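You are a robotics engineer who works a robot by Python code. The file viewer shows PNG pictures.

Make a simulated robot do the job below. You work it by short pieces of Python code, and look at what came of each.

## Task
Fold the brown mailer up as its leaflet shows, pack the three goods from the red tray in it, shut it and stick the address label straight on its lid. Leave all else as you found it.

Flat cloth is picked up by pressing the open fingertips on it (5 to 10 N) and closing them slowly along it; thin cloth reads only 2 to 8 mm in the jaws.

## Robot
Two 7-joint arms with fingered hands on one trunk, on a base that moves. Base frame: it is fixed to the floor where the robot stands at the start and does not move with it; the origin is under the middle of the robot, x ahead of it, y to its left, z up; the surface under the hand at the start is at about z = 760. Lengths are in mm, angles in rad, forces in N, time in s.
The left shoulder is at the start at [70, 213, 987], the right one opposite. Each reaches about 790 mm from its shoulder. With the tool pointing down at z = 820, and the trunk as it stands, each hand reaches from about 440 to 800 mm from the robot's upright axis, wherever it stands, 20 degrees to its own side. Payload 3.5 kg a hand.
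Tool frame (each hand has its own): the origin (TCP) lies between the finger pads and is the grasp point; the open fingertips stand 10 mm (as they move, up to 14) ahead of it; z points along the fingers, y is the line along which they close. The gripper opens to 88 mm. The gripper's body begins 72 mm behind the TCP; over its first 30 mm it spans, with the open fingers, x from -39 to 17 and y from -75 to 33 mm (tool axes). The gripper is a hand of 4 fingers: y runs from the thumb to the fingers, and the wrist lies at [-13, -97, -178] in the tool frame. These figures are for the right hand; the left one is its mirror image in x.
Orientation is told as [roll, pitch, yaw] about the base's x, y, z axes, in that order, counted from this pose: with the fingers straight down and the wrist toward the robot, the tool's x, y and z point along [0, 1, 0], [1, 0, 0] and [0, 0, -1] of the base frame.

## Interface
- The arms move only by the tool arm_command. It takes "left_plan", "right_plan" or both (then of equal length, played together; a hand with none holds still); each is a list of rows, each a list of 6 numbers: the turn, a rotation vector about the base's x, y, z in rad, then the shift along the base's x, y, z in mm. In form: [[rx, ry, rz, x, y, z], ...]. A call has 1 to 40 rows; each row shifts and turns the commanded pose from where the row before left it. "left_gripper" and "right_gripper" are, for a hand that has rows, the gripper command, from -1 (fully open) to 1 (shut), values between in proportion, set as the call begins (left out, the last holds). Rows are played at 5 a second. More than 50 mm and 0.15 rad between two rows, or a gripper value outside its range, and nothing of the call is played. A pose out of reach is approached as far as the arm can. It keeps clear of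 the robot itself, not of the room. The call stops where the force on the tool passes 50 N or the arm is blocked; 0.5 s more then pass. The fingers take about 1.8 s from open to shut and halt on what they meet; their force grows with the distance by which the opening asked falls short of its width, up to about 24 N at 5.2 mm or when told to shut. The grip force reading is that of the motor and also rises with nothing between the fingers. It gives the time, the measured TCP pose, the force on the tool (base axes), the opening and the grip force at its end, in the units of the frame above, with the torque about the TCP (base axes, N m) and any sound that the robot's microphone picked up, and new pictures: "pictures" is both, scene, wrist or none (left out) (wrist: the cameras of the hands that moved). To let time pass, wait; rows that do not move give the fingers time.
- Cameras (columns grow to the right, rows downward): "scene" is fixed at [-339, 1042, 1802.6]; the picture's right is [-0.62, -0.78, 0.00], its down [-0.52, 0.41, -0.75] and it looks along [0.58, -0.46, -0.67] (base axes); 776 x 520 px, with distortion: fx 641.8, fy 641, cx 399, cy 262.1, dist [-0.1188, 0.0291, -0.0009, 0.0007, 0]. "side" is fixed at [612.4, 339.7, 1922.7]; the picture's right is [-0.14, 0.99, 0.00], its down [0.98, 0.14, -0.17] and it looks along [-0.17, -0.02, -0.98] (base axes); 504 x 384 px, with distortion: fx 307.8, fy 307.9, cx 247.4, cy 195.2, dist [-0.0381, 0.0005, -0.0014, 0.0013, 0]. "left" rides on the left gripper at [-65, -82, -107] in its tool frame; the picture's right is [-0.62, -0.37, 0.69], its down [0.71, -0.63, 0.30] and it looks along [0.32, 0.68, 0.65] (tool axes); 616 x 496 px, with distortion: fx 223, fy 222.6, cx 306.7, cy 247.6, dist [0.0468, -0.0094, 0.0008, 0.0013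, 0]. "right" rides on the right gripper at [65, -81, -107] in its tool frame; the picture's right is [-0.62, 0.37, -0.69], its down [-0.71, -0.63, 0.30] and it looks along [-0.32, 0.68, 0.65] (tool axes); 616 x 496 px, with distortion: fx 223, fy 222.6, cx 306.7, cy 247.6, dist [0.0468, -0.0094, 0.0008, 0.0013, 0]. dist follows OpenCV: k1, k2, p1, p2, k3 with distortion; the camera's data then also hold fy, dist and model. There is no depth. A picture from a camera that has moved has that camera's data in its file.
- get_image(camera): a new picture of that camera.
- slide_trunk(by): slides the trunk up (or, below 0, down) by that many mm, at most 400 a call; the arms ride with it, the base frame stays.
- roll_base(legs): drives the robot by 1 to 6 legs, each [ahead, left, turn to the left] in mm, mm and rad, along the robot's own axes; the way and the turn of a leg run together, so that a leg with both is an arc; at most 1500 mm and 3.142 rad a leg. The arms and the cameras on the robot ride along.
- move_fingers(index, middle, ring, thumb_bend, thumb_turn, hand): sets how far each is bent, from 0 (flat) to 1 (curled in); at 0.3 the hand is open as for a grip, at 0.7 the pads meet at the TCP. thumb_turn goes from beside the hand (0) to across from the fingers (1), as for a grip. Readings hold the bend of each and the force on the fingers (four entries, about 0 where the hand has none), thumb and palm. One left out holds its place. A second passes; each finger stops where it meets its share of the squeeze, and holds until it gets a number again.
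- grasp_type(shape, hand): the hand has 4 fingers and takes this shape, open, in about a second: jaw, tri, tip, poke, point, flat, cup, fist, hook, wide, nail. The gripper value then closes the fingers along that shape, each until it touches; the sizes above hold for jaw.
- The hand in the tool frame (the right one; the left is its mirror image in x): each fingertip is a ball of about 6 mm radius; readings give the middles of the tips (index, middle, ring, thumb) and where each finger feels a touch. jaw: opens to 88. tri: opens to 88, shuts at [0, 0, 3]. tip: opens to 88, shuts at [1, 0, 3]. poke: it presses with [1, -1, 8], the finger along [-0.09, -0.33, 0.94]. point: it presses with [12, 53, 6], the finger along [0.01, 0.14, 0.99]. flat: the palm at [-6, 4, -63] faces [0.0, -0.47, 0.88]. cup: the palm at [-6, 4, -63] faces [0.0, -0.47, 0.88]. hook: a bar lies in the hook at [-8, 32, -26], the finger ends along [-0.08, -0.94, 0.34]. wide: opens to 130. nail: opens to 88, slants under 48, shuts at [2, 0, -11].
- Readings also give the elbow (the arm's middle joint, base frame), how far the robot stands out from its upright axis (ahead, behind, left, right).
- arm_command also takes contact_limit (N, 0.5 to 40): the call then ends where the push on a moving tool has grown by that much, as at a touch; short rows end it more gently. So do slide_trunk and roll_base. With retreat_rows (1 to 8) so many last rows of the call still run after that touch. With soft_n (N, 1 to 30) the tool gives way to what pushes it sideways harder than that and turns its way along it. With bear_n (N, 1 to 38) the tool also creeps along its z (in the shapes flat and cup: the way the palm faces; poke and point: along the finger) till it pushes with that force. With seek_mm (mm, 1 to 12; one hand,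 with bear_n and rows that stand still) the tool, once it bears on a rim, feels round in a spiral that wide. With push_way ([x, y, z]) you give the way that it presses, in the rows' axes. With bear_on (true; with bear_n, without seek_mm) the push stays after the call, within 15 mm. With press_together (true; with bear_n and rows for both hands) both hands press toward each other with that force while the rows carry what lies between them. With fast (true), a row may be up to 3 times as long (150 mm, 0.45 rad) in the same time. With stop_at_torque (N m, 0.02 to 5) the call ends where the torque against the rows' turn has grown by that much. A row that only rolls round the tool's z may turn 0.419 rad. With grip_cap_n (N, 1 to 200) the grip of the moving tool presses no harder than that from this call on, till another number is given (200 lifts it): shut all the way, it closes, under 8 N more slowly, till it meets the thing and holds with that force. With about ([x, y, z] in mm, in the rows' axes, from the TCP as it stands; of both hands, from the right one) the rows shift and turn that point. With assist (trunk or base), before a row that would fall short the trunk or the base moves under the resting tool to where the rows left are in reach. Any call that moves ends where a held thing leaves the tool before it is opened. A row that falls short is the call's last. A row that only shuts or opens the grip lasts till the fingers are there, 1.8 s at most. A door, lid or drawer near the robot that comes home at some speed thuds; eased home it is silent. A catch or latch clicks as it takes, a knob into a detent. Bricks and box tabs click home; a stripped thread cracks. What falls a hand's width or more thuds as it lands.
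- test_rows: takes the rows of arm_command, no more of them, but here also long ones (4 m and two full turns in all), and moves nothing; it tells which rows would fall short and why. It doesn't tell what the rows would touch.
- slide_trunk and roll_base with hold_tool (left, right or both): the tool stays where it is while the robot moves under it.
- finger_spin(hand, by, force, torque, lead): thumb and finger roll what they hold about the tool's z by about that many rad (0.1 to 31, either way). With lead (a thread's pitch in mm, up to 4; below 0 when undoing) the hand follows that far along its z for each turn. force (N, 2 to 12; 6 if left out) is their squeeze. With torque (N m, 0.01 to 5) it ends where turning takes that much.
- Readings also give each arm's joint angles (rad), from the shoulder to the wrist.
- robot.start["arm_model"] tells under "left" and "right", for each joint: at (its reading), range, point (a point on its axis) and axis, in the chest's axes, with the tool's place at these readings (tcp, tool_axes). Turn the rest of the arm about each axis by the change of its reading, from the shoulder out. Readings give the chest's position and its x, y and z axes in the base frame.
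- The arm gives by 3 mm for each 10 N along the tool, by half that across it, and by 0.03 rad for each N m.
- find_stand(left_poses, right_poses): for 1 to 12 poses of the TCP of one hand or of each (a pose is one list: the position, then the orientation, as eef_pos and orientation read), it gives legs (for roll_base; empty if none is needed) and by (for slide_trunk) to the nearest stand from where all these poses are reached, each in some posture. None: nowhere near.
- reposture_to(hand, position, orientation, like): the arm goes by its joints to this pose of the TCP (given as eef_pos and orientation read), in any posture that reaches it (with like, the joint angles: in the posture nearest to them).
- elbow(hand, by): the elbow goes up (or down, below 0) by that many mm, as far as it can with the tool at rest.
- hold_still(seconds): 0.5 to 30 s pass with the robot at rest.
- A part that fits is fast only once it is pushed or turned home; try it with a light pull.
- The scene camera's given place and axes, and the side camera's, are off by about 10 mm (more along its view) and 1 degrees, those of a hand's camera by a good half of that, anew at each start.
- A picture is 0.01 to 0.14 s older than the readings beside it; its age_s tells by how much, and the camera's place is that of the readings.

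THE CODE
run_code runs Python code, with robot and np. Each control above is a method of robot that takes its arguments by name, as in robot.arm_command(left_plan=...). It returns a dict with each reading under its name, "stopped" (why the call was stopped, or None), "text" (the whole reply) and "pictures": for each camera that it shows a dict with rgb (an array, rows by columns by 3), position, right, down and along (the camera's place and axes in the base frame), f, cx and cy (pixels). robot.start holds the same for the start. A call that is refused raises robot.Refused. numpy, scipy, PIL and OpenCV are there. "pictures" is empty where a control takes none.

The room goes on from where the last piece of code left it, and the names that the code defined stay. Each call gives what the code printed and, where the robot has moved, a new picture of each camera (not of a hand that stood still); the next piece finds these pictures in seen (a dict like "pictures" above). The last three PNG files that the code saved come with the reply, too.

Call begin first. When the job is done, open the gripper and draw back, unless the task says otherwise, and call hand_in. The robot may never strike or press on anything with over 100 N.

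Request:
begin()

```text
The code runs in /workdir/runs/start0.
t: 0.0
left_eef_pos: [455.3, 366.8, 970.4]
left_orientation: [-0.003, 0.003, -0.001]
left_force: [-0.8, 0.4, -0.3]
left_ft_torque: [0.0, 0.03, -0.03]
left_gripper_width: 87.6
left_gripper_force: 0.0
left_shape: jaw
left_bend: [0.3, 0.3, 0.3, 0.3, 0.97]
left_finger forces: [0.0, 0.0, 0.1, 0.0, 0.0, 0.0]
left_fingertips: [[-4.5, 48.3, 1.6], [8.8, 50.0, 3.6], [22.8, 49.7, 0.1], [1.1, -50.0, 0.6]]
left_joint angles: [2.922, -0.054, -0.778, 1.972, -0.656, -0.401, -0.246]
left_elbow: [155.0, 215.0, 1271.7]
right_eef_pos: [559.3, -26.6, 1050.6]
right_orientation: [0.0, 0.002, 0.0]
right_force: [-0.1, 0.4, 0.1]
right_ft_torque: [0.01, -0.02, -0.03]
right_gripper_width: 87.5
right_gripper_force: 0.1
right_shape: jaw
right_bend: [0.3, 0.3, 0.3, 0.3, 0.97]
right_finger forces: [0.0, 0.0, 0.0, 0.1, 0.0, 0.0]
right_fingertips: [[4.9, 49.1, 2.1], [-8.9, 49.6, 3.2], [-23.1, 49.7, 0.0], [0.0, -49.9, 1.5]]
right_joint angles: [2.704, -0.079, 0.689, 1.29, 0.771, -0.698, -0.133]
right_elbow: [214.6, -173.2, 1240.6]
trunk travel left (down, up): [-550.0, 290.0]
robot x, y, heading: [-2.9, -2.5, 0.002]
stands out: [625.0, 265.0, 423.0, 272.0]
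chest position: [2.4, 1.0, 986.3]
chest axes: [[1.0, 0.0, -0.0026], [0.0, 1.0, -0.001], [0.0026, 0.001, 1.0]]
at 0 s; pictures: scene, right, left, side
```

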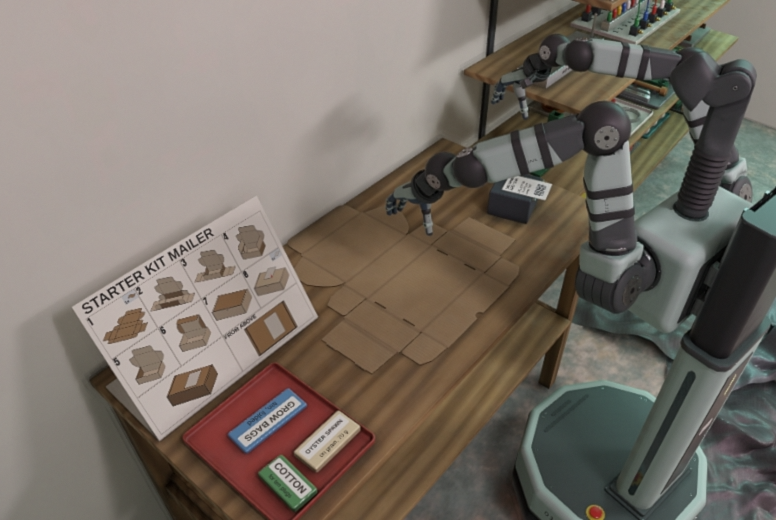

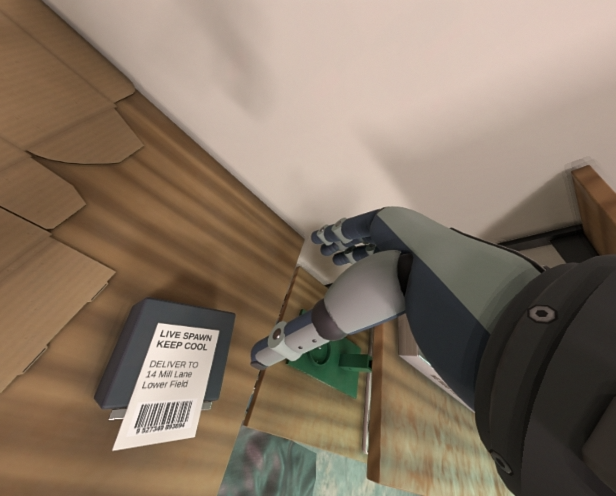

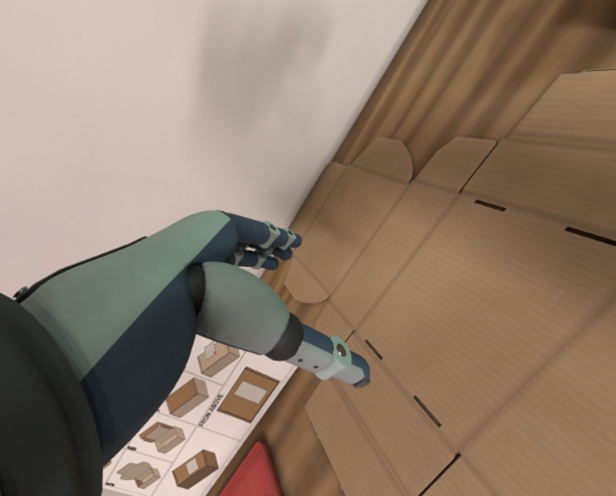

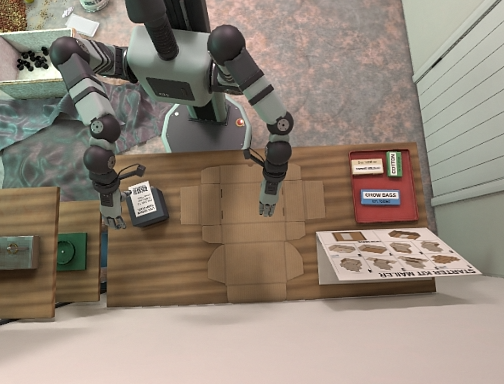

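```python
from PIL import Image
import cv2, json
S=robot.start
print(S.keys())
for k,p in S['pictures'].items():
    print(k,{a:(b if a!='rgb' else b.shape) for a,b in p.items()})
def crop(p,x0,y0,x1,y1,s,name):
    im=Image.fromarray(p['rgb'] if isinstance(p,dict) else p).crop((x0,y0,x1,y1)).resize((int((x1-x0)*s),int((y1-y0)*s)),Image.LANCZOS); im.save(name)
crop(S['pictures']['scene'],60,185,330,445,4,'a.png')
crop(S['pictures']['side'],100,130,490,320,4,'b.png')
crop(S['pictures']['scene'],270,160,570,390,4,'c.png')
print(json.dumps(S['arm_model'],default=str))
```

```text
dict_keys(['stopped', 'text', 't', 'left_eef_pos', 'left_orientation', 'left_force', 'left_ft_torque', 'left_gripper_width', 'left_gripper_force', 'left_shape', 'left_bend', 'left_finger forces', 'left_fingertips', 'left_joint angles', 'left_elbow', 'right_eef_pos', 'right_orientation', 'right_force', 'right_ft_torque', 'right_gripper_width', 'right_gripper_force', 'right_shape', 'right_bend', 'right_finger forces', 'right_fingertips', 'right_joint angles', 'right_elbow', 'trunk travel left (down, up)', 'robot x, y, heading', 'stands out', 'chest position', 'chest axes', 'pictures', 'arm_model'])
scene {'position': array([-339. , 1042. , 1802.6]), 'right': array([-0.6217, -0.7833,  0.    ]), 'down': array([-0.5213,  0.4138, -0.7464]), 'along': array([ 0.5846, -0.464 , -0.6655]), 'f': 641.8, 'cx': 399.0, 'cy': 262.1, 'fy': 641.0, 'dist': array([-0.1188,  0.0291, -0.0009,  0.0007,  0.    ]), 'model': 'radial', 'age_s': 0.094, 'rgb': (520, 776, 3)}
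right {'position': array([ 479.8,   38.4, 1158.5]), 'right': array([ 0.3685, -0.6203,  0.6924]), 'down': array([-0.6302, -0.7143, -0.3045]), 'along': array([ 0.6835, -0.3241, -0.6541]), 'f': 223.0, 'cx': 306.7, 'cy': 247.6, 'fy': 222.6, 'dist': array([ 0.0468, -0.0094,  0.0008,  0.0013,  0.    ]), 'model': 'radial', 'age_s': 0.036, 'rgb': (496, 616, 3)}
left {'position': array([ 373.3,  301.4, 1078.5]), 'right': array([-0.3695, -0.6201, -0.6921]), 'down': array([-0.6298,  0.7147, -0.3042]), 'along': array([ 0.6833,  0.3235, -0.6546]), 'f': 223.0, 'cx': 306.7, 'cy': 247.6, 'fy': 222.6, 'dist': array([ 0.0468, -0.0094,  0.0008,  0.0013,  0.    ]), 'model': 'radial', 'age_s': 0.032, 'rgb': (496, 616, 3)}
side {'position': array([ 612.4,  339.7, 1922.7]), 'right': array([-0.1403,  0.9901,  0.    ]), 'down': array([ 0.9751,  0.1382, -0.1736]), 'along': array([-0.1719, -0.0244, -0.9848]), 'f': 307.8, 'cx': 247.4, 'cy': 195.2, 'fy': 307.9, 'dist': array([-0.0381,  0.0005, -0.0014,  0.0013,  0.    ]), 'model': 'radial', 'age_s': 0.074, 'rgb': (384, 504, 3)}
{"left": {"at": [2.92081, -0.05393, -0.77894, 1.97222, -0.65555, -0.40212, -0.24627], "range": [[-1.15192, 2.96706], [-0.40143, 2.56563], [-2.56563, 2.56563], [0.03491, 2.51327], [-1.46608, 1.46608], [-2.00713, 2.00713], [-3.00197, 3.00197]], "point": [[67.4, 144.4, 0.5], [67.4, 211.9, 0.5], [86.5, 207.1, 86.8], [151.5, 216.0, 284.8], [289.9, 370.4, 201.3], [352.0, 377.3, 165.0], [385.3, 377.3, 121.2]], "axis": [[0.0, -1.0, -0.001], [-0.9763, -0.0002, 0.2164], [-0.2161, 0.0548, -0.9748], [-0.6776, 0.7104, 0.1902], [0.4736, 0.2237, 0.8519], [0.1941, -0.9699, 0.1468], [-0.6052, -0.0007, 0.7961]], "slides": [false, false, false, false, false, false, false], "tcp": [449.6, 364.9, -12.5], "tool_axes": [[0.0, 1.0, 0.0008], [1.0, 0.0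, 0.0043], [0.0043, 0.0008, -1.0]]}, "right": {"at": [2.70369, -0.07802, 0.68871, 1.28893, 0.77161, -0.69883, -0.13265], "range": [[-1.15192, 2.96706], [-0.40143, 2.56563], [-2.56563, 2.56563], [0.03491, 2.51327], [-1.46608, 1.46608], [-2.00713, 2.00713], [-3.00197, 3.00197]], "point": [[67.4, -146.4, 0.2], [67.4, -213.8, 0.1], [104.6, -207.0, 80.2], [211.1, -172.8, 256.2], [387.8, -36.0, 261.3], [458.0, -42.1, 245.1], [491.3, -42.1, 201.3]], "axis": [[0.0, -1.0, -0.001], [0.9068, 0.0004, -0.4216], [0.4204, 0.0771, 0.9041], [-0.6017, 0.7695, 0.2142], [-0.2149, 0.1023, -0.9713], [-0.1051, -0.9911, -0.0811], [0.6051, 0.001, -0.7961]], "slides": [false, false, false, false, false, false, false], "tcp": [555.6, -29.3, 67.7], "tool_axes": [[-0.0001, 1.0, 0.0011], [1.0, 0.0001, 0.0041], [0.0041, 0.0011, -1.0]]}}
at 0 s; pictures: a.png, b.png, c.png
```

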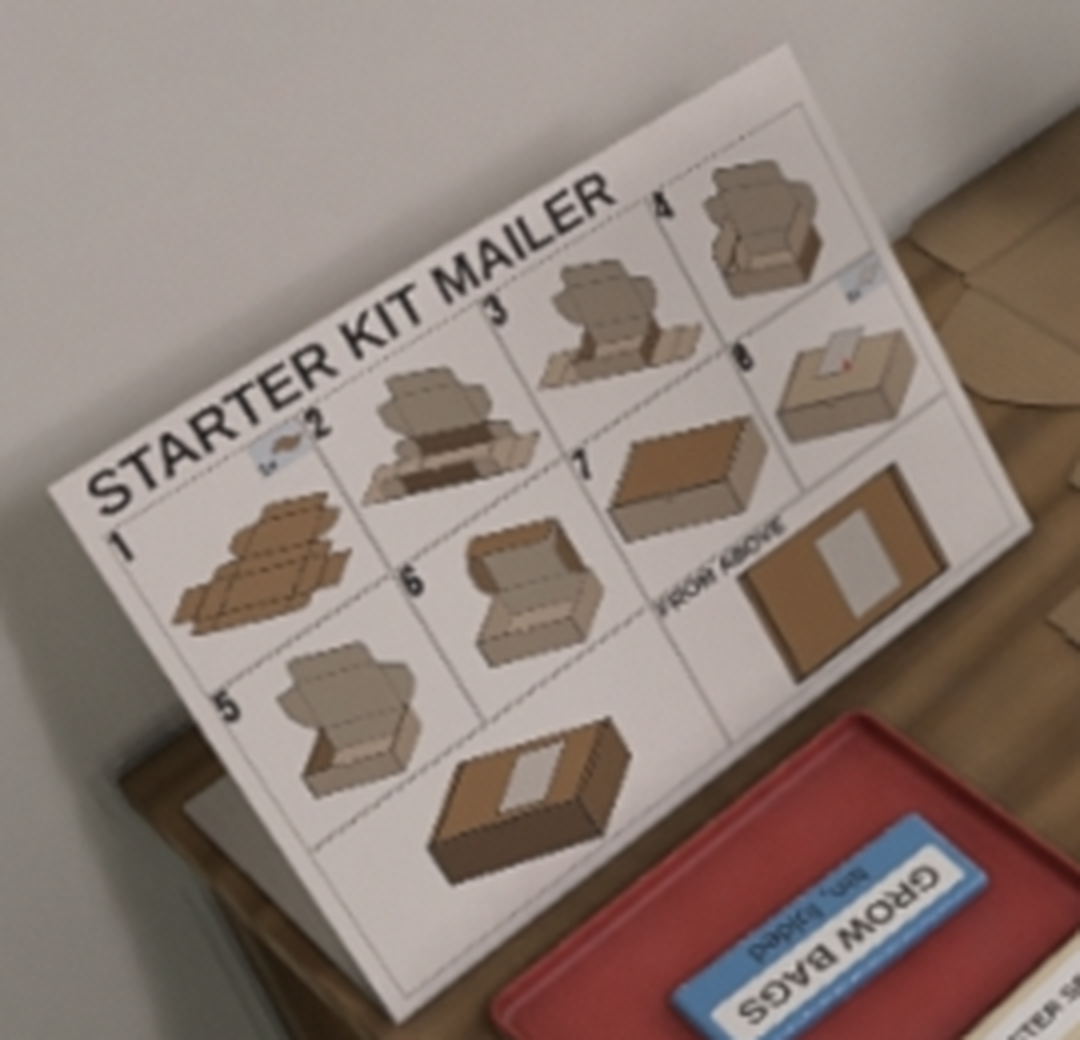

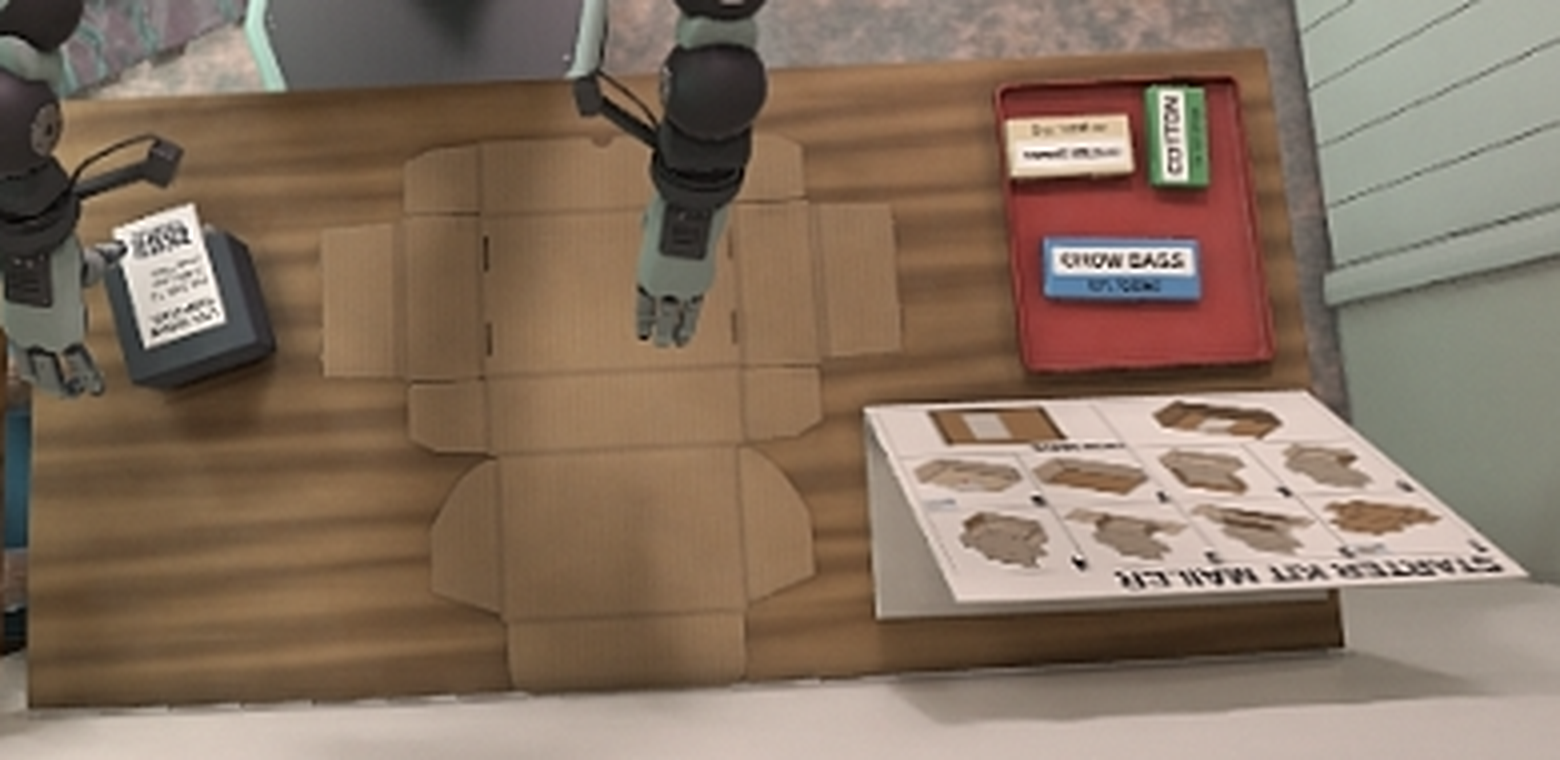

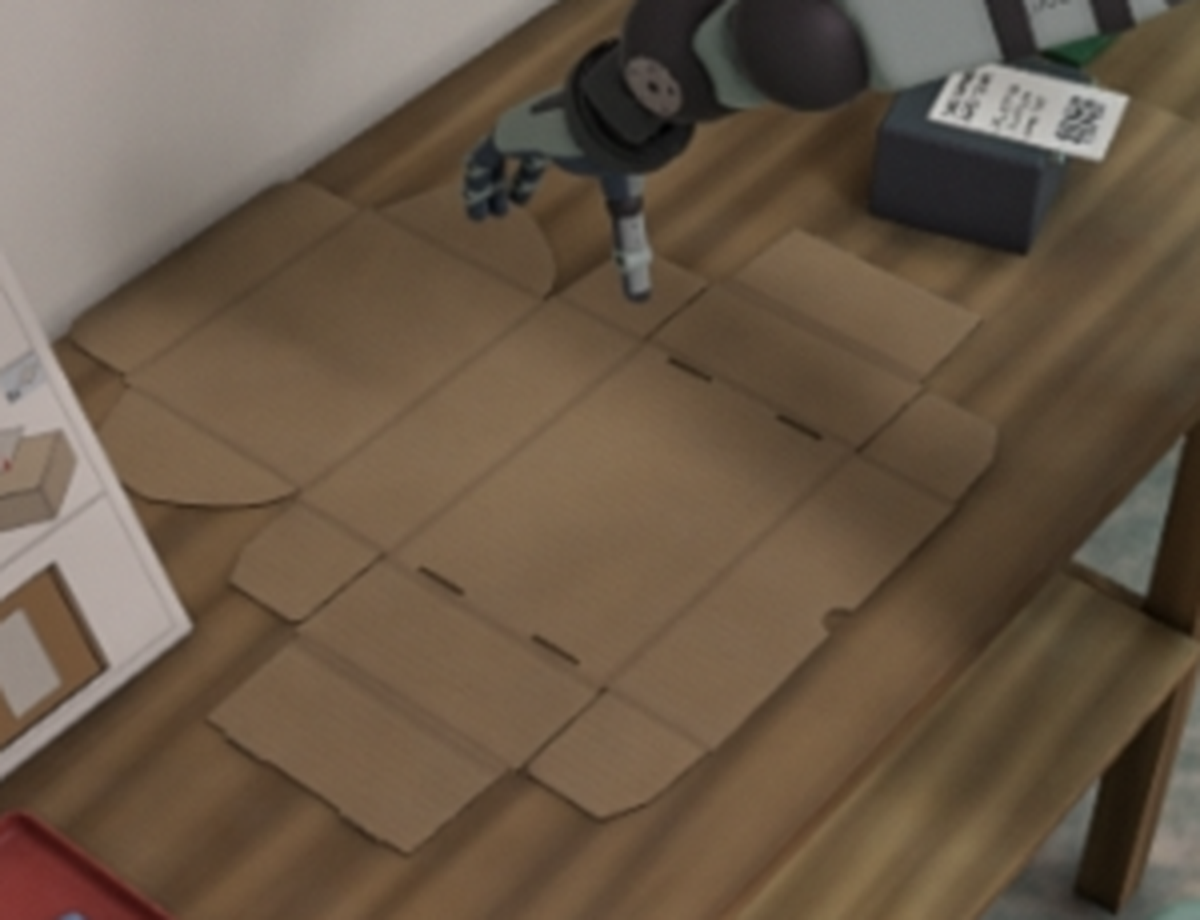

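```python
from scipy.spatial.transform import Rotation as Rot
np.set_printoptions(precision=1,suppress=True,linewidth=160)
R0=np.array([[0,1,0],[1,0,0],[0,0,-1.]]).T
def ori2R(o): return Rot.from_euler('xyz',o).as_matrix()@R0
def R2ori(R): return Rot.from_matrix(R@R0.T).as_euler('xyz')
def Kof(p): return np.array([[p['f'],0,p['cx']],[0,p.get('fy',p['f']),p['cy']],[0,0,1.]])
def Rc(p): return np.array([p['right'],p['down'],p['along']],float)
def ray(p,u,v):
    n=cv2.undistortPointsIter(np.array([[[u,v]]],float),Kof(p),np.array(p['dist'],float),None,None,(3,50,1e-9))[0,0]
    d=Rc(p).T@np.array([n[0],n[1],1]); return d/np.linalg.norm(d)
def onz(p,u,v,z=760):
    d=ray(p,u,v); o=np.array(p['position'],float); return o+d*(z-o[2])/d[2]
def proj(p,X):
    X=np.atleast_2d(np.array(X,float)); c=(X-p['position'])@Rc(p).T
    uv,_=cv2.projectPoints(c,np.zeros(3),np.zeros(3),Kof(p),np.array(p['dist'],float)); return uv[:,0]
def tri(obs):
    A=np.zeros((3,3));b=np.zeros(3)
    for p,u,v in obs:
        d=ray(p,u,v);M=np.eye(3)-np.outer(d,d);A+=M;b+=M@p['position']
    X=np.linalg.solve(A,b)
    return X,[float(np.linalg.norm(np.cross(X-p['position'],ray(p,u,v)))) for p,u,v in obs]
P0=S['pictures']
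sc=P0['scene'];sd=P0['side']
pts={'baseFL':((605,690),(737,200)),'baseFR':((857,452),(483,213)),'baseBL':((385,553),(741,367)),'baseBR':((645,340),(490,378)),
'lidhL':((300,495),(742,445)),'lidhR':((548,297),(497,456)),'lidfL':((128,380),(746,608)),'lidfR':((365,207),(505,620)),
'sideLfar':((208,718),(901,348)),'sideLnear':((405,853),(891,204)),'sideRfar':((797,230),(324,376)),'sideRnear':((980,320),(322,229))}
for k,(a,b) in pts.items():
    ua,va=270+a[0]/4-.5,160+a[1]/4-.5; ub,vb=100+b[0]/4-.5,130+b[1]/4-.5
    print(k,onz(sc,ua,va,762),onz(sd,ub,vb,762),tri([(sc,ua,va),(sd,ub,vb)]))
for n,(u,v) in dict(t1=(1262,48),t2=(1343,645),t3=(28,708),t4=(70,102),tray1=(995,85),tray2=(1238,76),tray3=(1273,360),tray4=(1025,372),leaf1=(866,408),leaf2=(877,617)).items():
    print(n,onz(sd,100+u/4-.5,130+v/4-.5,760))
```

```text
baseFL [366.6 421.6 762. ] [329.1 441.4 762. ] (array([340. , 440.7, 798.6]), [3.2149990022793227, 3.2149990022793284])
baseFR [419.4 180.7 762. ] [376.2 200.4 762. ] (array([387.7, 209.3, 802.5]), [5.090173905652112, 5.090173905652021])
baseBL [526.1 452.8 762. ] [488.9 464.6 762. ] (array([495.8, 466.1, 794. ]), [6.080657449018589, 6.080657449018646])
baseBR [577.6 212.6 762. ] [532.4 231.6 762. ] (array([538.7, 240.1, 803. ]), [5.783254492747033, 5.783254492747038])
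lidhL [596.2 463.4 762. ] [561.2 474.3 762. ] (array([565.8, 475.5, 791.7]), [5.702785696676258, 5.702785696676191])
lidhR [648.8 233.4 762. ] [603.4 249.2 762. ] (array([607.9, 257.9, 801.3]), [7.000632942634609, 7.000632942634685])
lidfL [747.4 488.1 762. ] [707.9 495.9 762. ] (array([709.9, 498.4, 792.3]), [7.958158306067065, 7.958158306067224])
lidfR [799.2 269.4 762. ] [749.4 279.  762. ] (array([751. , 289.5, 800.3]), [10.46202090336036, 10.462020903360413])
sideLfar [483.6 602.3 762. ] [449.9 612.7 762. ] (array([457.1, 610.4, 791.1]), [5.453562126074208, 5.453562126074098])
sideLnear [344.  573.8 762. ] [312.2 589.4 762. ] (array([321.9, 585.3, 792.8]), [3.0622994929988265, 3.0622994929989242])
sideRfar [601.   59.9 762. ] [552.9  75.8 762. ] (array([559.8,  92. , 804.2]), [7.936103540372432, 7.936103540372477])
sideRnear [460.   32.4 762. ] [413.6  48.9 762. ] (array([425.3,  65.4, 803.8]), [7.249371228415476, 7.2493712284154])
t1 [100.  943.8 760. ]
t2 [ 668.  1048.5  760. ]
t3 [ 891.8 -142.   760. ]
t4 [ 322.3 -223.3  760. ]
tray1 [177.3 680.2 760. ]
tray2 [133.  920.9 760. ]
tray3 [412.  968.7 760. ]
tray4 [456.1 732.4 760. ]
leaf1 [510.7 586.1 760. ]
leaf2 [699.6 616.2 760. ]
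at 0 s; pictures: none, as the robot has not moved
```

```python
st=dict(S)
LOG=[]
def upd(r):
    global st
    for k,v in r.items():
        if k!='pictures': st[k]=v
    return r
def pos(h): return np.array(st[h+'_eef_pos'],float)
def Rm(h): return ori2R(st[h+'_orientation'])
def frc(h): return np.array(st[h+'_force'],float)
def rep(r=None,hs=('left','right')):
    if r is not None and r.get('stopped'): print('STOPPED:',r['stopped'])
    for h in hs:
        print(h,'p',pos(h),'o',np.round(st[h+'_orientation'],3).tolist(),'F',frc(h),'w',st[h+'_gripper_width'],'ff',st[h+'_finger forces'])
    if r is not None:
        for l in r['text'].split('\n'):
            if any(w in l.lower() for w in ('sound','heard','click','thud','short','microphone')): print('  >>',l)
def seg(p0,Ra,p1,Rb,step=40,astep=0.13,n=None):
    d=np.array(p1,float)-p0; rv=Rot.from_matrix(Rb@Ra.T).as_rotvec()
    if n is None: n=max(1,int(np.ceil(max(np.linalg.norm(d)/step,np.linalg.norm(rv)/astep))))
    return [list(map(float,np.r_[rv/n,d/n]))]*n
def rows_to(h,wps,step=40,astep=0.13):
    p,R=pos(h),Rm(h); rows=[]
    for w in wps:
        p1=p if w[0] is None else np.array(w[0],float); R1=R if w[1] is None else w[1]
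        rows+=seg(p,R,p1,R1,step,astep); p,R=p1,R1
    return rows
def go(h,wps,step=40,astep=0.13,grip=None,show=True,**kw):
    rows=rows_to(h,wps,step,astep)
    while rows:
        a={h+'_plan':rows[:40]}; rows=rows[40:]
        if grip is not None: a[h+'_gripper']=grip
        r=upd(robot.arm_command(**a,**kw))
        if r['stopped']: break
    if show: rep(r,(h,))
    return r
def test(h,wps):
    p,R=pos(h),Rm(h); rows=[]
    for w in wps:
        p1=p if w[0] is None else np.array(w[0],float); R1=R if w[1] is None else w[1]
        rows+=seg(p,R,p1,R1,n=1); p,R=p1,R1
    r=robot.test_rows(**{h+'_plan':rows}); print(r['text']); return r
def img(c):
    r=robot.get_image(camera=c); return r['pictures'][c]
for n,(a,b) in dict(tl=((50,487),(1530,577)),tr=((787,42),(957,600)),bl=((400,1022),(1308,391)),br=((1032,527),(866,408))).items():
    print(n,tri([(sc,60+a[0]/4-.5,185+a[1]/4-.5),(sd,100+b[0]/4-.5,130+b[1]/4-.5)]))
r=test('left',[([380,620,1030],ori2R([0,0,0.0]))])
print(r.keys())
```

```text
tl (array([ 591.4, 1017.1, 1036.1]), [2.153332316867416, 2.1533323168677847])
tr (array([ 662.8,  608.4, 1043.6]), [6.271105181263202, 6.271105181263347])
bl (array([441.1, 989.2, 786. ]), [0.19878982095534253, 0.19878982095527503])
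br (array([516.1, 582.8, 793.3]), [4.48580752792953, 4.485807527929382])
every row is in reach
left fingertips at the last pose, as now bent (base frame): [[427.0, 614.0, 1030.0], [428.0, 628.0, 1029.0], [428.0, 642.0, 1032.0], [328.0, 619.0, 1030.0]]
dict_keys(['stopped', 'text', 'every row is in reach', 'left fingertips at the last pose, as now bent (base frame)', 'pictures'])
at 0 s; pictures: scene, side
```

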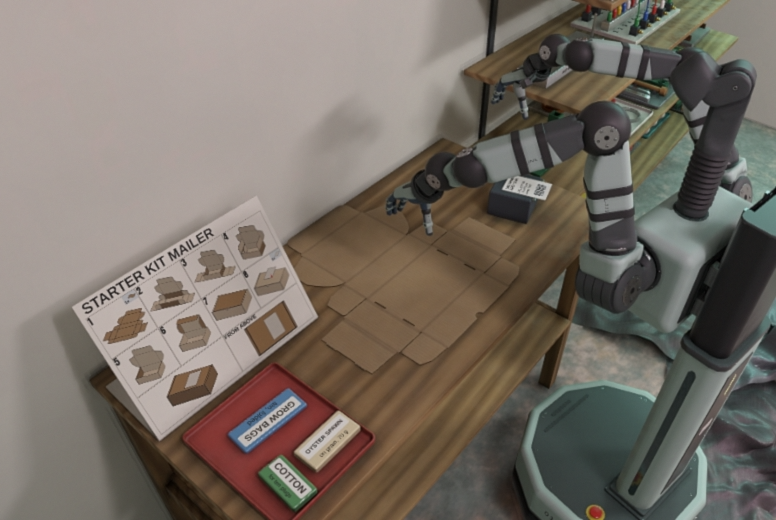

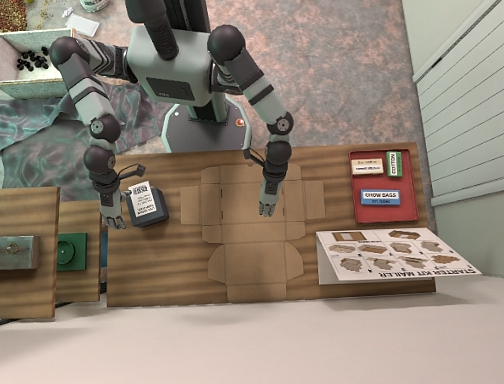

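```python
VIEWS={'left':[P0['left']],'right':[P0['right']]}
wp=[([400,560,1000],ori2R([0,0,0.35])),([420,790,960],ori2R([0,-0.15,0.75]))]
test('left',wp)
r=go('left',wp)
p=img('left');pl1=p
def rectify(p,O,ex,ey,w,h,s,name=None):
    gx,gy=np.meshgrid(np.arange(int(w*s))/s,np.arange(int(h*s))/s)
    X=np.array(O,float)+gx.reshape(-1,1)*np.array(ex,float)+gy.reshape(-1,1)*np.array(ey,float)
    c=(X-p['position'])@Rc(p).T
    z=np.maximum(c[:,2],1e-3);x=c[:,0]/z;y=c[:,1]/z;k1,k2,p1,p2,k3=p['dist'];r2=x*x+y*y
    f=1+k1*r2+k2*r2*r2+k3*r2**3
    u=(x*f+2*p1*x*y+p2*(r2+2*x*x))*p['f']+p['cx'];v=(y*f+p1*(r2+2*y*y)+2*p2*x*y)*p.get('fy',p['f'])+p['cy']
    bad=(c[:,2]<1)|(r2>4);u[bad]=-10;v[bad]=-10
    im=cv2.remap(p['rgb'],u.reshape(gx.shape).astype('f4'),v.reshape(gx.shape).astype('f4'),cv2.INTER_CUBIC)
    if name: Image.fromarray(im).save(name)
    return im
TL=np.array([595,1017,1010.]);TR=np.array([668,608,1015.]);BL=np.array([445,989,760.])
ex=(TR-TL)/np.linalg.norm(TR-TL);ey=(BL-TL)/np.linalg.norm(BL-TL)
_=rectify(p,TL-30*ex-30*ey,ex,ey,480,360,3,'a.png')
```

```text
every row is in reach
left fingertips at the last pose, as now bent (base frame): [[457.0, 819.0, 967.0], [449.0, 830.0, 966.0], [439.0, 840.0, 969.0], [382.0, 755.0, 953.0]]
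left p [419.  787.9 959.9] o [0.001, -0.149, 0.751] F [0.7 0.2 0.5] w 87.6 ff [0.1, 0.1, 0.0, 0.0, 0.1, 0.1]
at 4 s; pictures: scene, left, side, a.png
```

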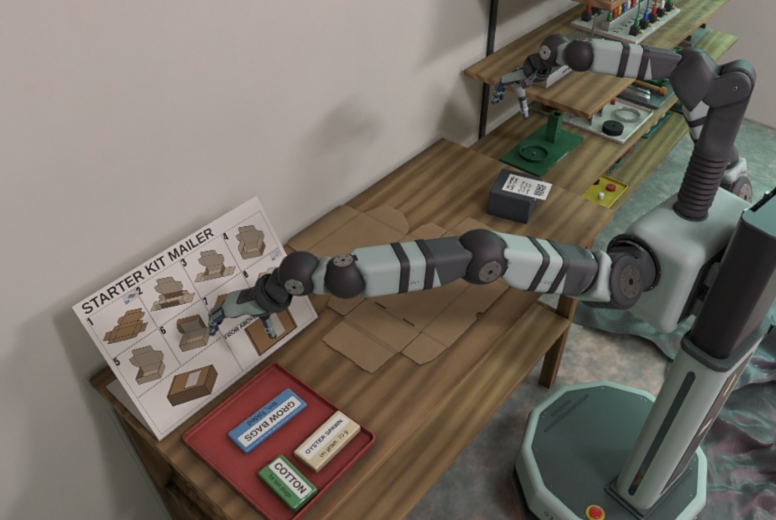

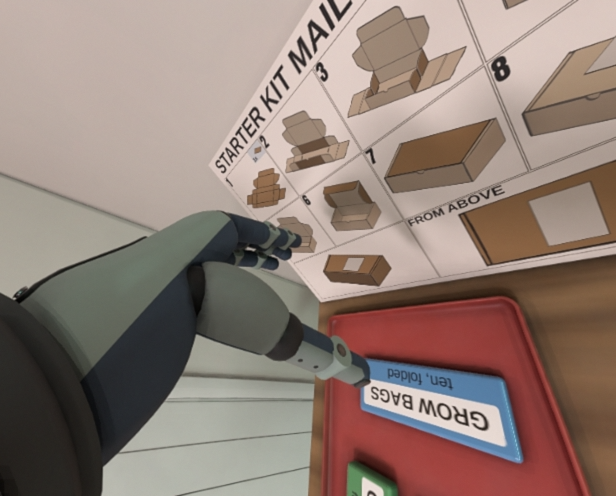

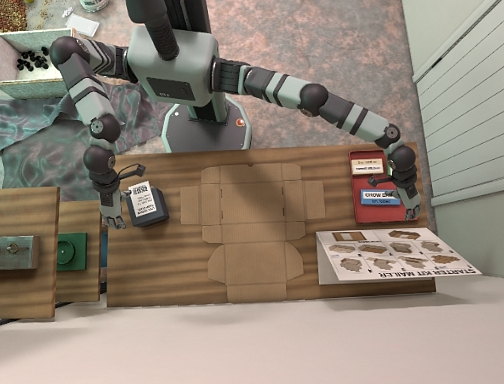

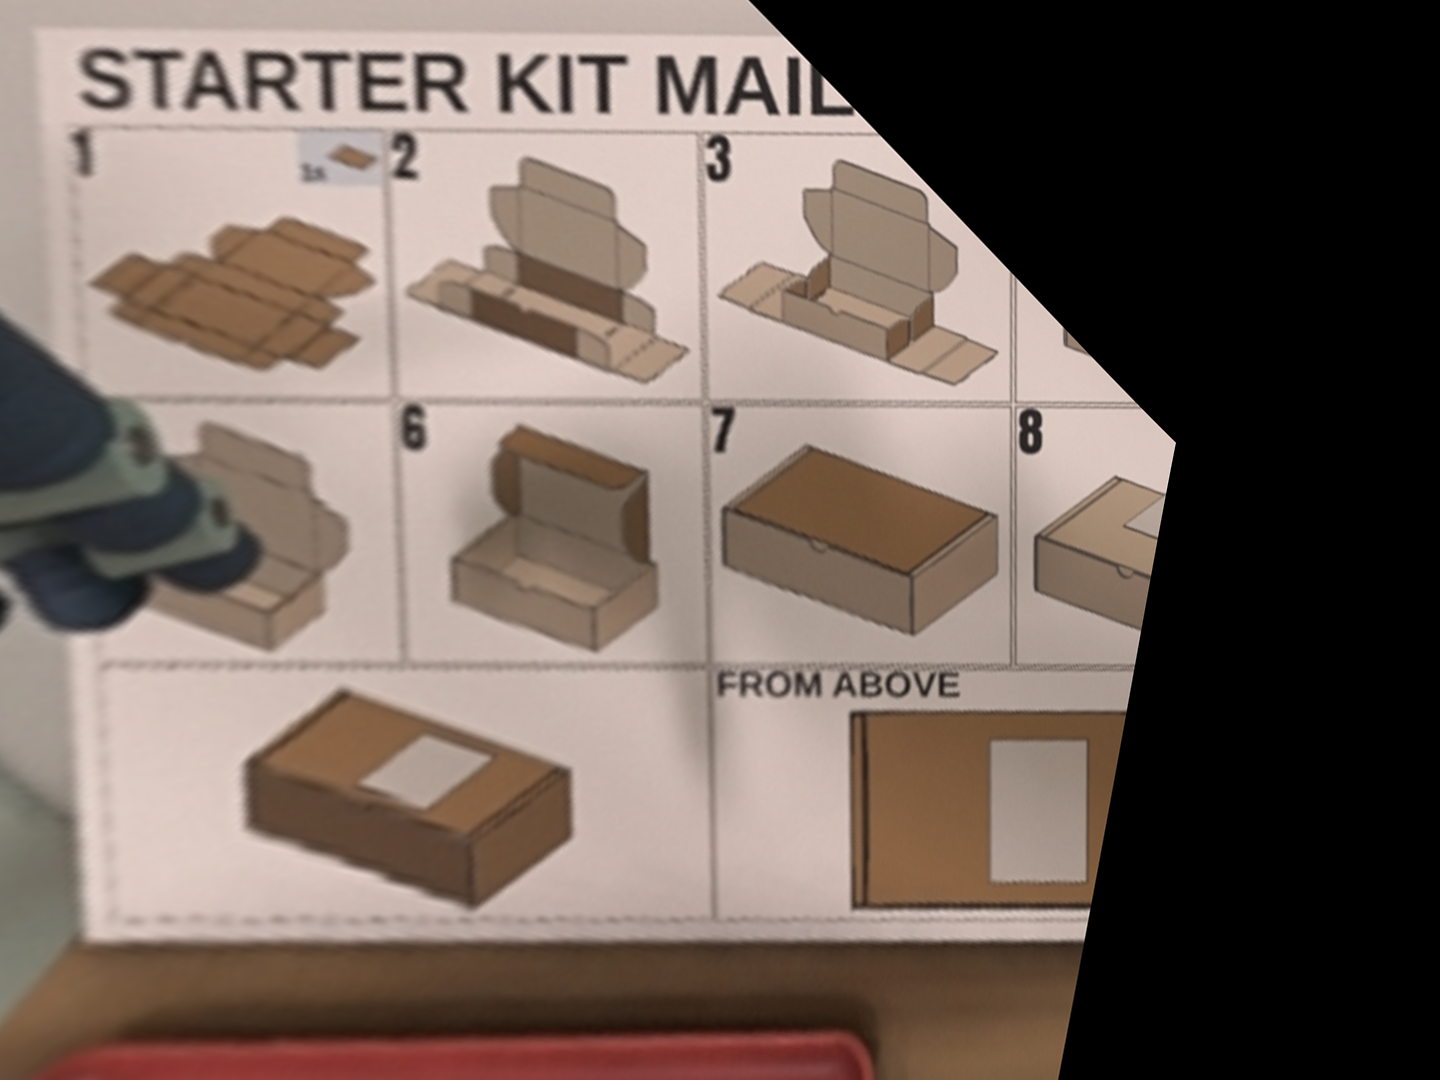

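```python
wp=[([470,680,960],ori2R([0,-0.25,0.3]))]
r=go('left',wp)
p=img('left');pl2=p
_=rectify(p,TL-30*ex-30*ey,ex,ey,480,360,3,'a.png')
```

```text
left p [469.8 679.9 959.6] o [0.009, -0.256, 0.295] F [ 0.8 -0.1 -0.5] w 87.6 ff [0.1, 0.1, 0.0, 0.0, 0.0, 0.0]
at 5 s; pictures: scene, left, side, a.png
```

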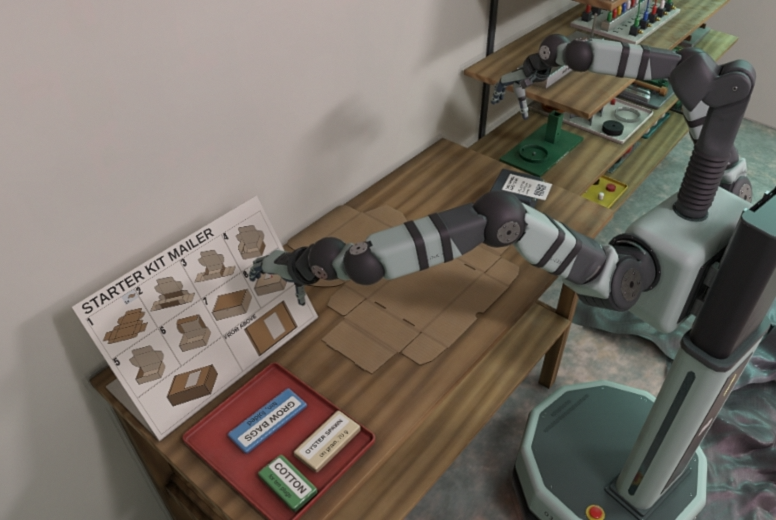

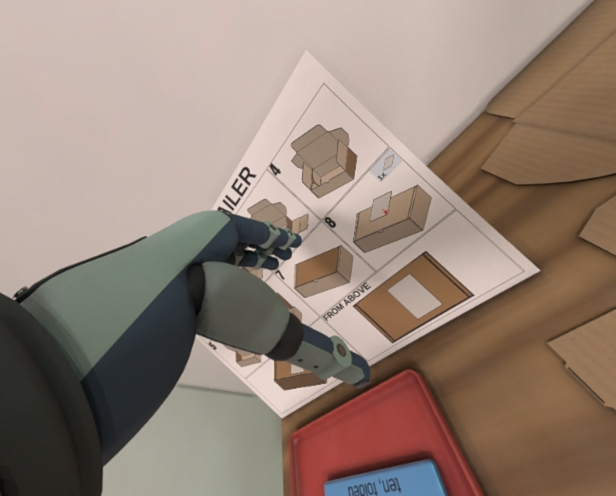

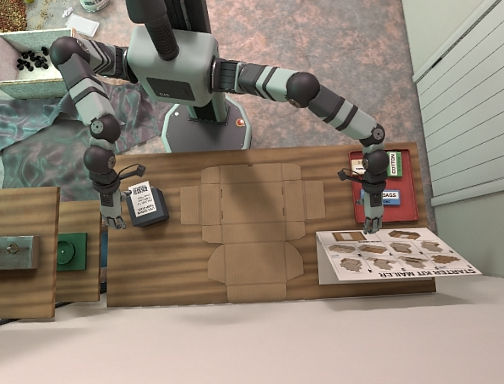

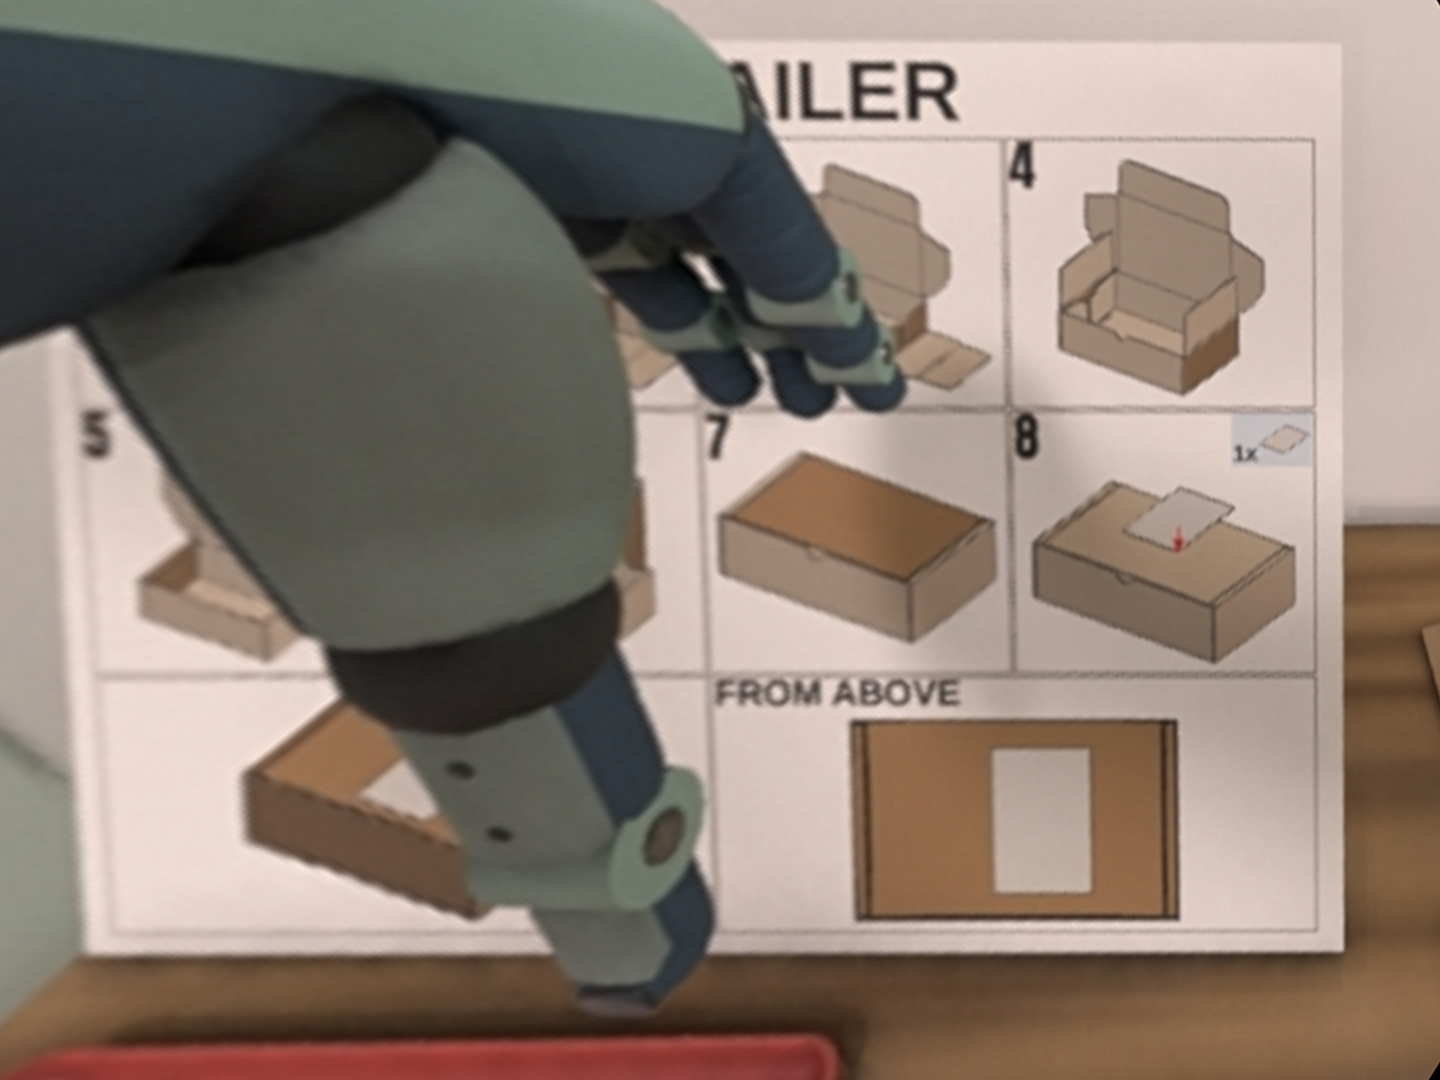

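```python
r=go('left',[([430,560,1020],ori2R([0,0,0.1])),([480,230,1020],ori2R([0,0,0]))])
r=go('right',[([480,-200,1060],ori2R([0,0,0]))])
r=upd(robot.roll_base(legs=[[-90,0,0],[0,235,0],[0,0,0.178]]))
print(r['text'])
```

```text
left p [ 477.2  252.8 1022.4] o [-0.004, 0.001, 0.011] F [ 0.2 -0.3  0.2] w 87.6 ff [0.0, 0.0, 0.0, 0.1, 0.0, 0.1]
  >> left hand out of reach, approached as far as the arm can: row 13 (row 13: the arm would meet the robot's body; short by 21.0 mm and 0.0 rad)
right p [ 482.5 -202.5 1062.6] o [0.001, 0.0, 0.0] F [-0.4 -0.2  0. ] w 87.5 ff [0.0, 0.0, 0.1, 0.1, 0.1, 0.0]
t: 13.6
left_eef_pos: [337.9, 564.8, 1022.6]
left_orientation: [-0.004, 0.004, 0.188]
left_force: [0.0, 0.5, -0.1]
left_ft_torque: [0.01, 0.02, -0.02]
left_gripper_width: 87.6
left_gripper_force: 0.1
left_shape: jaw
left_bend: [0.3, 0.3, 0.3, 0.3, 0.97]
left_finger forces: [0.0, 0.0, 0.1, 0.0, 0.1, 0.0]
left_fingertips: [[-4.5, 48.3, 1.6], [8.8, 50.0, 3.6], [22.8, 49.7, 0.1], [1.1, -50.0, 0.6]]
left_joint angles: [2.965, -0.346, -0.646, 1.908, -0.777, -0.476, 0.162]
left_elbow: [27.8, 387.0, 1262.9]
right_eef_pos: [421.0, 118.3, 1062.2]
right_orientation: [0.004, -0.002, 0.178]
right_force: [0.7, 0.0, -0.1]
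right_ft_torque: [-0.07, 0.0, -0.04]
right_gripper_width: 87.5
right_gripper_force: 0.1
right_shape: jaw
right_bend: [0.3, 0.3, 0.3, 0.3, 0.97]
right_finger forces: [0.0, 0.0, 0.0, 0.0, 0.0, 0.0]
right_fingertips: [[4.9, 49.1, 2.1], [-8.9, 49.6, 3.2], [-23.1, 49.7, 0.0], [0.0, -49.9, 1.5]]
right_joint angles: [2.944, 0.496, 0.728, 1.758, 1.021, -0.536, -0.431]
right_elbow: [111.4, -69.5, 1246.8]
trunk travel left (down, up): [-550.0, 290.0]
robot x, y, heading: [-89.0, 231.5, 0.178]
stands out: [546.0, 265.0, 313.0, 413.0]
chest position: [-86.8, 232.3, 985.3]
chest axes: [[0.9844, 0.1761, -0.0022], [-0.1761, 0.9844, 0.0009], [0.0023, -0.0005, 1.0]]
at 14 s; pictures: scene, right, left, side
```

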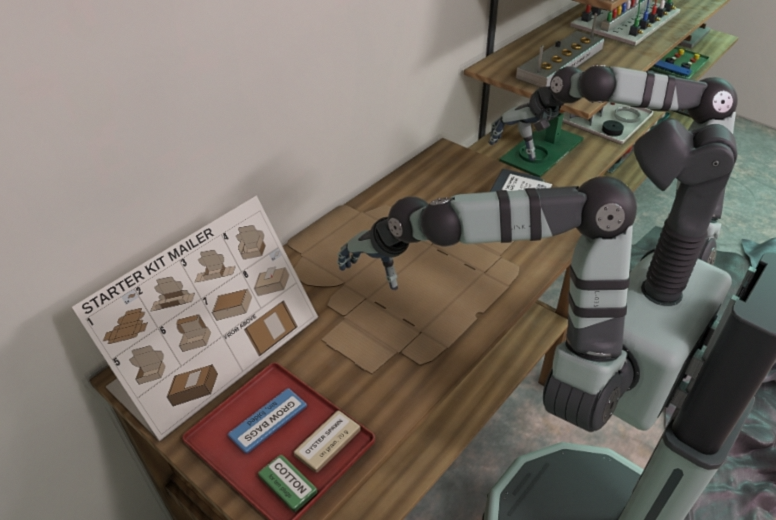

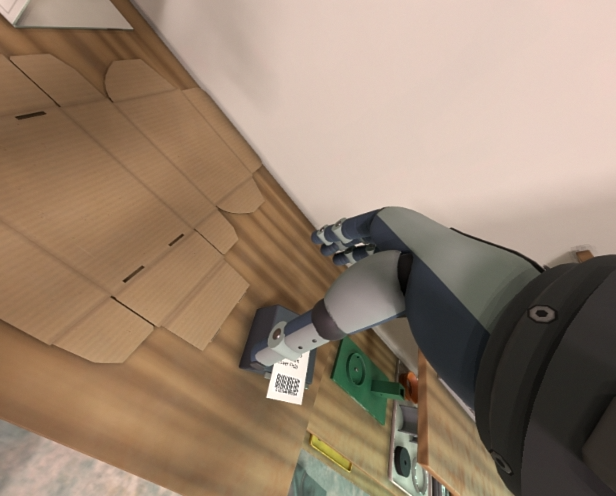

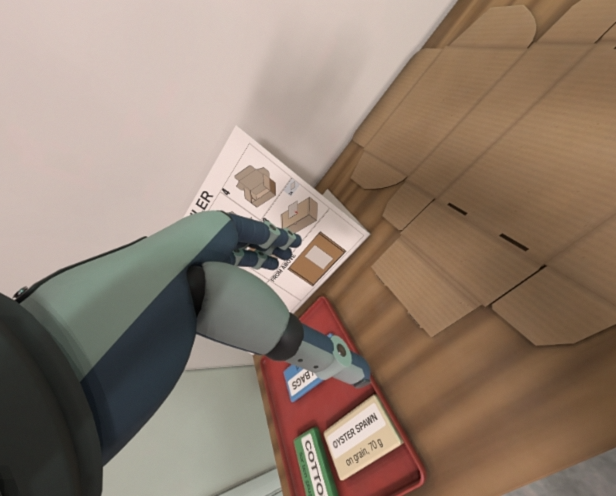

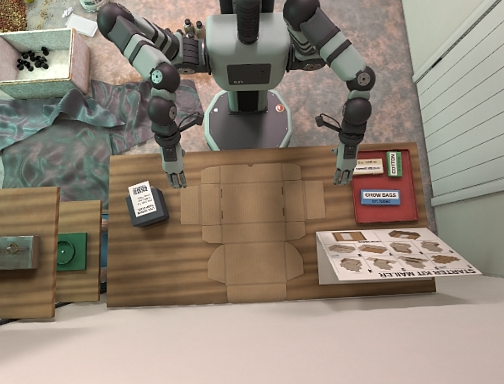

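```python
YAW=0.178; TO=np.array([455.,335.,0.])
RT=Rot.from_euler('z',YAW).as_matrix()
def W(p): return TO+RT@np.array(p,float)
def T(p): return RT.T@(np.array(p,float)-TO)
def WR(r=0,p=0,y=0): return RT@ori2R([r,p,y])
def rep(r=None,hs=('left','right')):
    if r is not None and r.get('stopped'): print('STOPPED:',r['stopped'])
    for h in hs:
        print(h,'pT',T(pos(h)),'oT',np.round(R2ori(RT.T@Rm(h)),3).tolist(),'FT',RT.T@frc(h),'w',st[h+'_gripper_width'],'ff',st[h+'_finger forces'])
    if r is not None:
        for l in r['text'].split('\n'):
            if any(w in l.lower() for w in ('sound','heard','click','thud','short','microphone')): print('  >>',l)
VIEWS['left']+= [seen['left']]; VIEWS['right']+=[seen['right']]
FIX={'scene':seen['scene'],'side':seen['side']}
r=upd(robot.slide_trunk(by=120)); rep(r)
poses=[([20,170,950],(0,0.1,0.3)),([40,60,920],(0,0.25,0.0)),([0,130,900],(-0.3,0.2,-0.4)),([60,120,960],(0.3,0.35,0.6)),([-20,280,900],(-0.2,0,-0.2))]
for h,s in (('left',1),('right',-1)):
    for p,o in poses:
        r=go(h,[(W([p[0],s*p[1],p[2]]),WR(s*o[0],o[1],s*o[2]))])
        robot.hold_still(seconds=0.5)
        VIEWS[h].append(img(h))
    go(h,[(W([-20,s*280,1000]),WR(0,0,0))])
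def top(p,u0=-220,u1=400,v0=-340,v1=340,z=762,s=1.5,name=None):
    return rectify(p,W([u1,v1,z]),-RT[:,1],-RT[:,0],v1-v0,u1-u0,s,name)
for h,n in (('left','a.png'),('right','b.png')):
    ims=[top(p,s=0.8) for p in VIEWS[h][1:]]
    Image.fromarray(np.vstack([np.hstack(ims[:3]),np.hstack(ims[3:6])])).save(n)
```

```text
left pT [ -74.7  244.7 1140.2] oT [-0.004, 0.004, 0.01] FT [-0.2  0.1 -0.3] w 87.6 ff [0.0, 0.0, 0.0, 0.0, 0.1, 0.1]
right pT [ -71.5 -207.5 1183.8] oT [0.004, 0.0, 0.0] FT [ 0.1 -0.4  0.3] w 87.5 ff [0.1, 0.0, 0.1, 0.0, 0.0, 0.0]
left pT [ 19.7 174.2 950.3] oT [-0.0, 0.095, 0.295] FT [0.6 0.2 0.5] w 87.9 ff [0.1, 0.0, 0.1, 0.0, 0.0, 0.1]
left pT [ 38.7  58.4 920.5] oT [-0.003, 0.255, 0.006] FT [ 0.4 -1.4  0.1] w 87.9 ff [0.1, 0.0, 0.1, 0.0, 0.1, 0.0]
left pT [  1.5 133.5 900.7] oT [-0.295, 0.198, -0.403] FT [-0.2  0.5 -0.3] w 87.9 ff [0.0, 0.0, 0.0, 0.1, 0.1, 0.0]
left pT [ 62.4 117.2 960.8] oT [0.302, 0.354, 0.602] FT [0.1 0.1 0.1] w 87.9 ff [0.0, 0.0, 0.1, 0.0, 0.0, 0.0]
left pT [-23.3 278.7 898.5] oT [-0.203, -0.004, -0.201] FT [0.3 0.6 0. ] w 87.9 ff [0.0, 0.0, 0.0, 0.0, 0.1, 0.0]
left pT [ -17.9  282.  1001.3] oT [0.002, 0.0, 0.004] FT [ 0.2  0.5 -0.5] w 87.9 ff [0.0, 0.0, 0.0, 0.1, 0.0, 0.0]
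right pT [  20.  -168.4  949.9] oT [-0.005, 0.105, -0.301] FT [-0.1  0.3  0.7] w 87.5 ff [0.0, 0.1, 0.0, 0.0, 0.0, 0.0]
right pT [ 39.7 -61.3 920. ] oT [0.006, 0.245, 0.004] FT [-0.3  0.9 -0.3] w 87.5 ff [0.0, 0.0, 0.0, 0.0, 0.1, 0.0]
right pT [   0.  -130.3  899.6] oT [0.296, 0.198, 0.397] FT [ 0.2 -0.2  0.5] w 87.5 ff [0.1, 0.0, 0.0, 0.1, 0.0, 0.0]
right pT [  59.8 -120.9  962.1] oT [-0.302, 0.355, -0.608] FT [ 0.   0.2 -0.6] w 87.7 ff [0.1, 0.0, 0.1, 0.1, 0.1, 0.0]
right pT [ -20.2 -278.8  897.9] oT [0.203, -0.002, 0.204] FT [ 1.  -0.3  0.1] w 87.7 ff [0.1, 0.1, 0.0, 0.1, 0.0, 0.1]
right pT [ -20.1 -281.  1001.6] oT [-0.0, -0.003, -0.001] FT [1.  0.5 0.6] w 87.7 ff [0.0, 0.0, 0.0, 0.0, 0.1, 0.1]
at 43 s; pictures: scene, right, left, side, a.png, b.png
```

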